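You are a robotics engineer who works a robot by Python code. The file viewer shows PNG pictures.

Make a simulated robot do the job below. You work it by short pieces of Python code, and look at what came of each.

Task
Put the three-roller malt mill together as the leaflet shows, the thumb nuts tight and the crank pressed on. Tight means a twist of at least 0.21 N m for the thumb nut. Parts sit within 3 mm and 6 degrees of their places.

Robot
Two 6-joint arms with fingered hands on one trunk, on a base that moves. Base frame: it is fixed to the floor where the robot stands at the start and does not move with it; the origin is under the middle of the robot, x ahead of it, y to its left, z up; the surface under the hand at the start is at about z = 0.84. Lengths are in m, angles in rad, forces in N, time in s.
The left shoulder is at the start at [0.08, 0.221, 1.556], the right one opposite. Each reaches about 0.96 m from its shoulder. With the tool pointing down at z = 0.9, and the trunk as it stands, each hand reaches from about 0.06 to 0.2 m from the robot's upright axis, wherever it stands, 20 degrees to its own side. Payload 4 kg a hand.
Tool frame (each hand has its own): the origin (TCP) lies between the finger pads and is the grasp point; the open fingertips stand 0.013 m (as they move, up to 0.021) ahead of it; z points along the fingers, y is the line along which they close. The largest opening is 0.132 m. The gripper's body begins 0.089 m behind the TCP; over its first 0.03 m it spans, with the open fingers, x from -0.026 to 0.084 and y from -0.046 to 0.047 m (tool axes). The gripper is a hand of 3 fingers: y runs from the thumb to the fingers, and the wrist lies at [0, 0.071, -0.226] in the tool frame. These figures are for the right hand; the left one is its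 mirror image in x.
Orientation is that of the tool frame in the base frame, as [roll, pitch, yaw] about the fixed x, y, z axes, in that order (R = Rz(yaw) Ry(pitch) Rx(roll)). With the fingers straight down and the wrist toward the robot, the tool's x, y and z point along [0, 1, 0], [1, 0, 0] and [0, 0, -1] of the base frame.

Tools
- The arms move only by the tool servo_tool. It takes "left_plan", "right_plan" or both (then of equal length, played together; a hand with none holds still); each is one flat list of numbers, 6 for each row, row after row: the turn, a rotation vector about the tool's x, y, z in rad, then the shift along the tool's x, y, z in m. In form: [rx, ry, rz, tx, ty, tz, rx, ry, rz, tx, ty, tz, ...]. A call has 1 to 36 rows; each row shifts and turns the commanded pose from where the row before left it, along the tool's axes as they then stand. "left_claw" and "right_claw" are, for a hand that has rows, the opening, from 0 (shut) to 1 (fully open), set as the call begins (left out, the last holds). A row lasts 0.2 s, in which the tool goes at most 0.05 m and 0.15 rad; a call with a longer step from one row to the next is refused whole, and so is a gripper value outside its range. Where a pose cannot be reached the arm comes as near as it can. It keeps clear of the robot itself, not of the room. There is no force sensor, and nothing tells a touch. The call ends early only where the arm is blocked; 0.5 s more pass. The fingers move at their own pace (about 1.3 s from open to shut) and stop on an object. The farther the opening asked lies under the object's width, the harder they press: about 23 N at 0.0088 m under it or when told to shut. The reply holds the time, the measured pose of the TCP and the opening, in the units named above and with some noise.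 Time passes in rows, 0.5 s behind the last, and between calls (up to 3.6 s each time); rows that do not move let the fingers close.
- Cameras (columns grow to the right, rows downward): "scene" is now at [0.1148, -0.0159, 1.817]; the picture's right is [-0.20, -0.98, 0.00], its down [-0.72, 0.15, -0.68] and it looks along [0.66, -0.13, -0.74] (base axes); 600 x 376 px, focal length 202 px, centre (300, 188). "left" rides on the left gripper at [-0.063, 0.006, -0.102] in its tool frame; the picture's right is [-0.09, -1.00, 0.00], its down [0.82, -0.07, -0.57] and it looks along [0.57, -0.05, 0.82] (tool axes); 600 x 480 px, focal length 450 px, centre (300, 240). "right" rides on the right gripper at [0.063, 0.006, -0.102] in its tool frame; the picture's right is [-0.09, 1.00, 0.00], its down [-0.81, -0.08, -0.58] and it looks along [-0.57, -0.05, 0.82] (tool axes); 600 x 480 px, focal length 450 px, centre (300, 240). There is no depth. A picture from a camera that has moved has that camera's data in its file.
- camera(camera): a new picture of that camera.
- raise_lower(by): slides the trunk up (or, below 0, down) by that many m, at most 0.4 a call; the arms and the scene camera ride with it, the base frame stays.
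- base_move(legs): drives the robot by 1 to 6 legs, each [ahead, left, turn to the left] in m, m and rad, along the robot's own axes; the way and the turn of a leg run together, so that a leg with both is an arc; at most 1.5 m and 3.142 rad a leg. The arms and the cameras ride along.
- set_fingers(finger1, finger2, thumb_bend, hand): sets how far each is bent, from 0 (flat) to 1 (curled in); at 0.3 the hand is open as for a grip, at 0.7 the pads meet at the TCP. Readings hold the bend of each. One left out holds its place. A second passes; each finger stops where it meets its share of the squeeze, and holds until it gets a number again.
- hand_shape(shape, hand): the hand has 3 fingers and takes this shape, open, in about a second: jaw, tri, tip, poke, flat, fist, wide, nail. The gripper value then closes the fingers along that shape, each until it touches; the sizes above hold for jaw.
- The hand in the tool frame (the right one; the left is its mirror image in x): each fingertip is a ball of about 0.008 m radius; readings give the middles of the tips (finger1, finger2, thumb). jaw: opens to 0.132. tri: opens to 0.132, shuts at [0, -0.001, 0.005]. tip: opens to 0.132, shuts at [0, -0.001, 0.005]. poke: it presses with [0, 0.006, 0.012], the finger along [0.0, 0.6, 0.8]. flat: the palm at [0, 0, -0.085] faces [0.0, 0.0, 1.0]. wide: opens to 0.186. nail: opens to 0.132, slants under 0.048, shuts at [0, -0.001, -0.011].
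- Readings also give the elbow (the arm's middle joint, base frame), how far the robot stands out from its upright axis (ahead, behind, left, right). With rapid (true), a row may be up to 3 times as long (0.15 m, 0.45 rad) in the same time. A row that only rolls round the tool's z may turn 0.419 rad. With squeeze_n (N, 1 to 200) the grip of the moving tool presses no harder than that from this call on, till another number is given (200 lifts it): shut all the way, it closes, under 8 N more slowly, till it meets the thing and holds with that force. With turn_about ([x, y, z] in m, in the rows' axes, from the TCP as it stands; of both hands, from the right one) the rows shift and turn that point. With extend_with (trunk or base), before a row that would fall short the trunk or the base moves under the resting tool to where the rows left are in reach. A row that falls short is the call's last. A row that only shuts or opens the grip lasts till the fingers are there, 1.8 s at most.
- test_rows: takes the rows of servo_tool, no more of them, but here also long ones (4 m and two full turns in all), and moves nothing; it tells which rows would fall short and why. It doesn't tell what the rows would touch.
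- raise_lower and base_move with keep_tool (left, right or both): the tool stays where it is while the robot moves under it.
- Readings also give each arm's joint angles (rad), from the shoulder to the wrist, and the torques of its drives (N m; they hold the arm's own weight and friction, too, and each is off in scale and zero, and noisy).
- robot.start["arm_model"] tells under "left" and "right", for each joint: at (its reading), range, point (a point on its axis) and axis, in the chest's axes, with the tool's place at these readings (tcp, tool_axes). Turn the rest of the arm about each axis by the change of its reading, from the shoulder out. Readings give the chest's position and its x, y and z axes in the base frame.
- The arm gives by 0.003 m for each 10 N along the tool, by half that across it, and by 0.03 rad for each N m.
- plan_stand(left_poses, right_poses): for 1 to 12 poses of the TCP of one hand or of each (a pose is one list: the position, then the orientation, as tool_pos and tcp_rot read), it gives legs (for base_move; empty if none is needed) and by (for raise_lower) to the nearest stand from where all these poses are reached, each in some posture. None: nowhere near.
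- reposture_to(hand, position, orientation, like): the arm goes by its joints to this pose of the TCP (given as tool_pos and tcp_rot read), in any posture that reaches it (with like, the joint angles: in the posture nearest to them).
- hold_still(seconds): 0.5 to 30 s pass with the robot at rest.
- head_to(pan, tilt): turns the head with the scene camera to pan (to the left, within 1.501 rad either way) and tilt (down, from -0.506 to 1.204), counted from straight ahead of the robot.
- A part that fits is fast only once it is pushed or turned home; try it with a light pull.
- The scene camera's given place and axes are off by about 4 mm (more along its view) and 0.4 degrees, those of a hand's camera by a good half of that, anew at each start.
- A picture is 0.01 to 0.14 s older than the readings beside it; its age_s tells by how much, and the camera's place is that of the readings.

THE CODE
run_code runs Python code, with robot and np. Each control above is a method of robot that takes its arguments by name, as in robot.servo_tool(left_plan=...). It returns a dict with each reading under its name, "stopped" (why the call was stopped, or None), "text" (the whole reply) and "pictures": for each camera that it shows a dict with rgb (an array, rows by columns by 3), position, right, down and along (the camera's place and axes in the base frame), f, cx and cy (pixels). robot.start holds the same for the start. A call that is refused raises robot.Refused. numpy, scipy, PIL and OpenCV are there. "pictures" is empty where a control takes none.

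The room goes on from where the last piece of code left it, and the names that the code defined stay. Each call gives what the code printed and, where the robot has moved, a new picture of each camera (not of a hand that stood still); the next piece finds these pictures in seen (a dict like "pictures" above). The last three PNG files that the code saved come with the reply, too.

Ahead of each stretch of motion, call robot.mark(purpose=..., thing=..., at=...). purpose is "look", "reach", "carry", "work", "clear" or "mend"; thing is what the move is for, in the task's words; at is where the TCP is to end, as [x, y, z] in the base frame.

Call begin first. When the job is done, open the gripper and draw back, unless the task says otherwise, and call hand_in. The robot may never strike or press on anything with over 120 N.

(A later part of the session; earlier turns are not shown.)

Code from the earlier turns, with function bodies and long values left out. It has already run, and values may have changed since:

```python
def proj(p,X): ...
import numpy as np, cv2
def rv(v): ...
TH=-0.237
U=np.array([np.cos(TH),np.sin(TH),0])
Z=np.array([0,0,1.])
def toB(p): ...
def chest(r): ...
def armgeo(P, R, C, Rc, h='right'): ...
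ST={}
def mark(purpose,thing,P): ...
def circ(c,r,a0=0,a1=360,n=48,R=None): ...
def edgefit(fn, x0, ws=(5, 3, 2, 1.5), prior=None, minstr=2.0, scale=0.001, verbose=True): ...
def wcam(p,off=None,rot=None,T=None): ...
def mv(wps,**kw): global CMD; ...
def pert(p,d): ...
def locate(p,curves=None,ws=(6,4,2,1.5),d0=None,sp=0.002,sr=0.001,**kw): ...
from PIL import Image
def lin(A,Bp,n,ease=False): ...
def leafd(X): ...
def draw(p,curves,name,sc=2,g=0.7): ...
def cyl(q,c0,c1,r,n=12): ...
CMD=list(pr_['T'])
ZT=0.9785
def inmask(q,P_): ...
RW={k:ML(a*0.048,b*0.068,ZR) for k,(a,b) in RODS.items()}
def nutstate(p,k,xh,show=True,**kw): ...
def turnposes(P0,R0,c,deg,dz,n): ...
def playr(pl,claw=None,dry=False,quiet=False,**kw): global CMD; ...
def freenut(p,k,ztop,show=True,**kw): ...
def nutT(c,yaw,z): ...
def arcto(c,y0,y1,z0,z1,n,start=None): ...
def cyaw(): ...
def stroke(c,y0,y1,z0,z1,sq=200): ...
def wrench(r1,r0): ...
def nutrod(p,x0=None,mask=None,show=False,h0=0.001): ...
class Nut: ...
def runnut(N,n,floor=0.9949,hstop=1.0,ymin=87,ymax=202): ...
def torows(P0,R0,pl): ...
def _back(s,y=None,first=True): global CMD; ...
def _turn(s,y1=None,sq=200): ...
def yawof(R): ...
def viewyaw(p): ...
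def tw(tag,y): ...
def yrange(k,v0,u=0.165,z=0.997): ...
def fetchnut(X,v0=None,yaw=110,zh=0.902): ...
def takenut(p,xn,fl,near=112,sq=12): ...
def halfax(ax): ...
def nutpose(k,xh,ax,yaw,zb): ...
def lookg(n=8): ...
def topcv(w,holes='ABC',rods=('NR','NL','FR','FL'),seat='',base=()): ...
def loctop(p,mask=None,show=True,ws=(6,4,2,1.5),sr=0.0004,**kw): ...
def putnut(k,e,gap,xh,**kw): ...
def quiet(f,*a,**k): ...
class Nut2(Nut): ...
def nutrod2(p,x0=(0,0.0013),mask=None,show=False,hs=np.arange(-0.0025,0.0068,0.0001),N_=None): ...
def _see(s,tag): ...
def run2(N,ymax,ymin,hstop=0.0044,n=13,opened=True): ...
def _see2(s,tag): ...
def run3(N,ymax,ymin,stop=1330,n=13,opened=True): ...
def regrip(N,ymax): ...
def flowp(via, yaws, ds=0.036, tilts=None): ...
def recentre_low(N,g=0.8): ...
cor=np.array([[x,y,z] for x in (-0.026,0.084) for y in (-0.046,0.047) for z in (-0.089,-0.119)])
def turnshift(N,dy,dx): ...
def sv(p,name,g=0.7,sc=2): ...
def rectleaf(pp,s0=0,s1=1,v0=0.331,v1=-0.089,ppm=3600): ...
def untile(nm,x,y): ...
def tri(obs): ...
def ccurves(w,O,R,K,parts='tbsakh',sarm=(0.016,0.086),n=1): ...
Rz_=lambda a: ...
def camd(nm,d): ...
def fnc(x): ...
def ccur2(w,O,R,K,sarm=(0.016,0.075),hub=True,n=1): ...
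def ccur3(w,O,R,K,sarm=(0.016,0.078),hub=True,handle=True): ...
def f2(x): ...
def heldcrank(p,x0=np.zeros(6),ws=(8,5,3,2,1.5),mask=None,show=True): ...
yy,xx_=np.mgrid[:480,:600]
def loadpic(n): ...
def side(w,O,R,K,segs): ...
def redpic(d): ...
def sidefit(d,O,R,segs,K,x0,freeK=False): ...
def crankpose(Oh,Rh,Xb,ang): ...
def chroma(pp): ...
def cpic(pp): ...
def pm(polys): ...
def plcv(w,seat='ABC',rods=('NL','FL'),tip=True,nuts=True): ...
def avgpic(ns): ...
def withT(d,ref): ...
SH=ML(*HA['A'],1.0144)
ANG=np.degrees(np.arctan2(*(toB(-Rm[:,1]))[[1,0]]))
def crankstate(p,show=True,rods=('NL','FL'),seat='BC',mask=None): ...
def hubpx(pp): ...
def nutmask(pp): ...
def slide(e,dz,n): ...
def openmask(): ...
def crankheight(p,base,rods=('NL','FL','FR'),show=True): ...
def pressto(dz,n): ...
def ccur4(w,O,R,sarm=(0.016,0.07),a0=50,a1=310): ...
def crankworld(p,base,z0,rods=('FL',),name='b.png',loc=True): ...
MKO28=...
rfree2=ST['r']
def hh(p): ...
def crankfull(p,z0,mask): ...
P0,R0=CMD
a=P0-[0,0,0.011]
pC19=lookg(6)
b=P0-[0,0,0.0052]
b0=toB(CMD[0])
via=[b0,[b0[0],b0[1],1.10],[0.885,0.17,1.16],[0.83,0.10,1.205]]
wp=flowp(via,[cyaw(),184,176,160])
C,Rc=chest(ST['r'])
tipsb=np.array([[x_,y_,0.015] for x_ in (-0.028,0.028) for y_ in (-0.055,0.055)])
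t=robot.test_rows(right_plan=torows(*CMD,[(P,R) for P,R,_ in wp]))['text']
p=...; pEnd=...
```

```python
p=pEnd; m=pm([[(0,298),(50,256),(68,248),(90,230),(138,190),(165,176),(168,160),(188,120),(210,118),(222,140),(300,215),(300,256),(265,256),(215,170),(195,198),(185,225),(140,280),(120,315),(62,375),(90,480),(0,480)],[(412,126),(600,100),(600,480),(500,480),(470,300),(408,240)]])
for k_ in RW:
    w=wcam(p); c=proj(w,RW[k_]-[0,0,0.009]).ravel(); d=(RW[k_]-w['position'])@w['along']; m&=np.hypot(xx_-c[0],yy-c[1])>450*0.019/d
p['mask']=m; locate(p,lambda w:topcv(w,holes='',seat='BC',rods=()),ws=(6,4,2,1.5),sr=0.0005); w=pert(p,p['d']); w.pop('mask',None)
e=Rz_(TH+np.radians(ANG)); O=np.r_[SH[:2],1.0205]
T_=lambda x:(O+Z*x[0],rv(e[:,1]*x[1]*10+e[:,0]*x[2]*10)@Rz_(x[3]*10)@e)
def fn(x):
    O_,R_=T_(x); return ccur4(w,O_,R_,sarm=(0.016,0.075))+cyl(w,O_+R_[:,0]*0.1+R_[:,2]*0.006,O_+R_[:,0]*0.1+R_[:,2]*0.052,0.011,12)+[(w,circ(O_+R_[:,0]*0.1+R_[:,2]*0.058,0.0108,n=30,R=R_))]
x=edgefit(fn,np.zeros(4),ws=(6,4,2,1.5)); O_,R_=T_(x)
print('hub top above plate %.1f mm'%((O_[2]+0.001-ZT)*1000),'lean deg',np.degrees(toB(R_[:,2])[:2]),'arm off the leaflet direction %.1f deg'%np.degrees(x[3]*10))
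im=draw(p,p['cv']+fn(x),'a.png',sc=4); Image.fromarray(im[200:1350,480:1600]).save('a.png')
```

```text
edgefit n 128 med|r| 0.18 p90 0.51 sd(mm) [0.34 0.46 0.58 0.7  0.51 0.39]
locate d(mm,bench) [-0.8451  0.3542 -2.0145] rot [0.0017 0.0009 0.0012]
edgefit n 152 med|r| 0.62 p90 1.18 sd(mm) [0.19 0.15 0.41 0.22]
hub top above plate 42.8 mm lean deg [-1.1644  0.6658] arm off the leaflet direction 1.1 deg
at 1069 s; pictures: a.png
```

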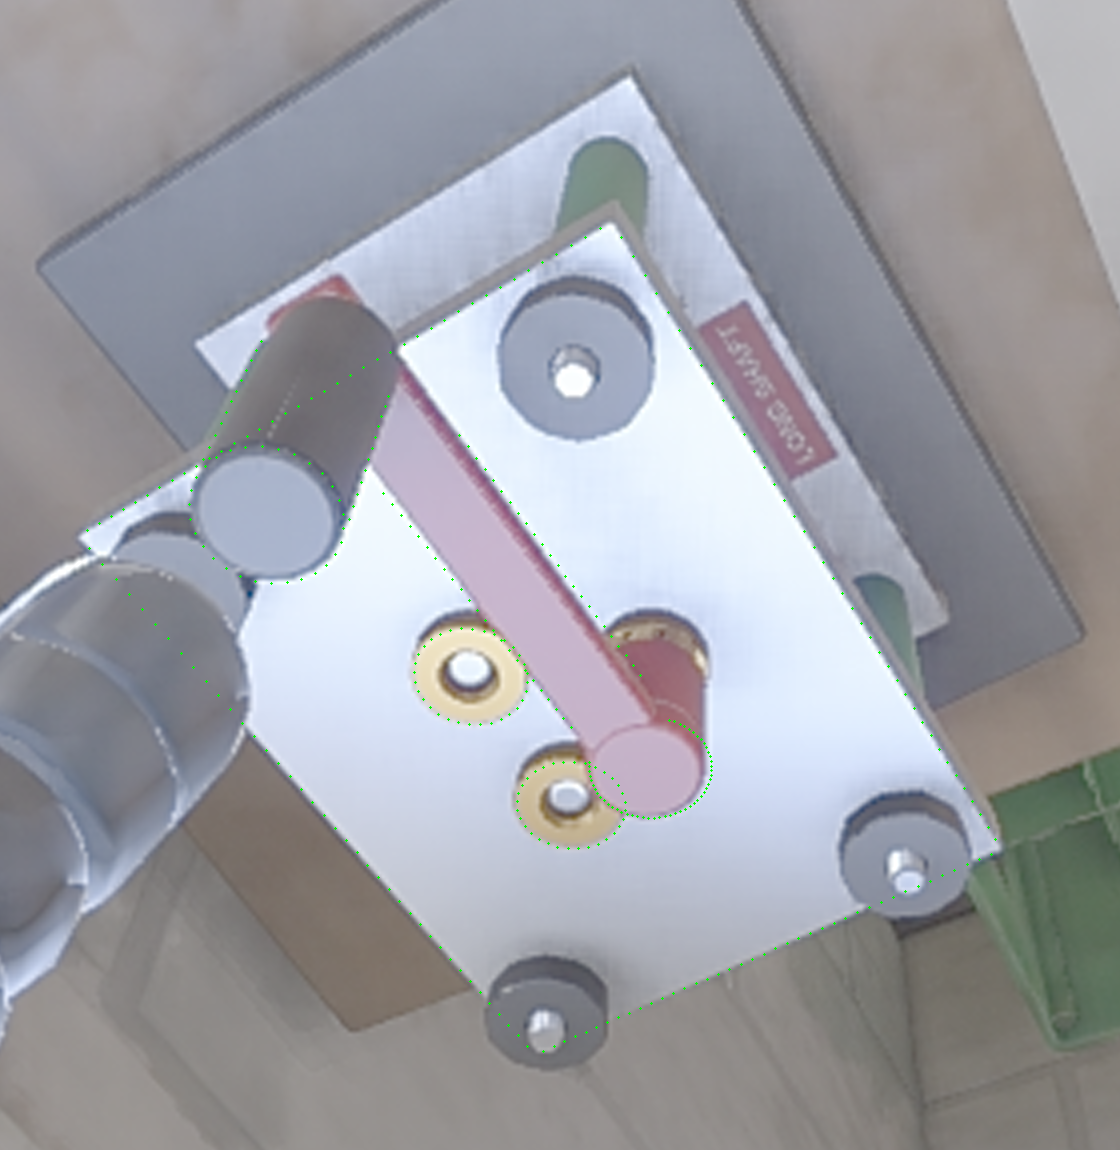

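Request:
hand_in()

```text
Handed in.
```

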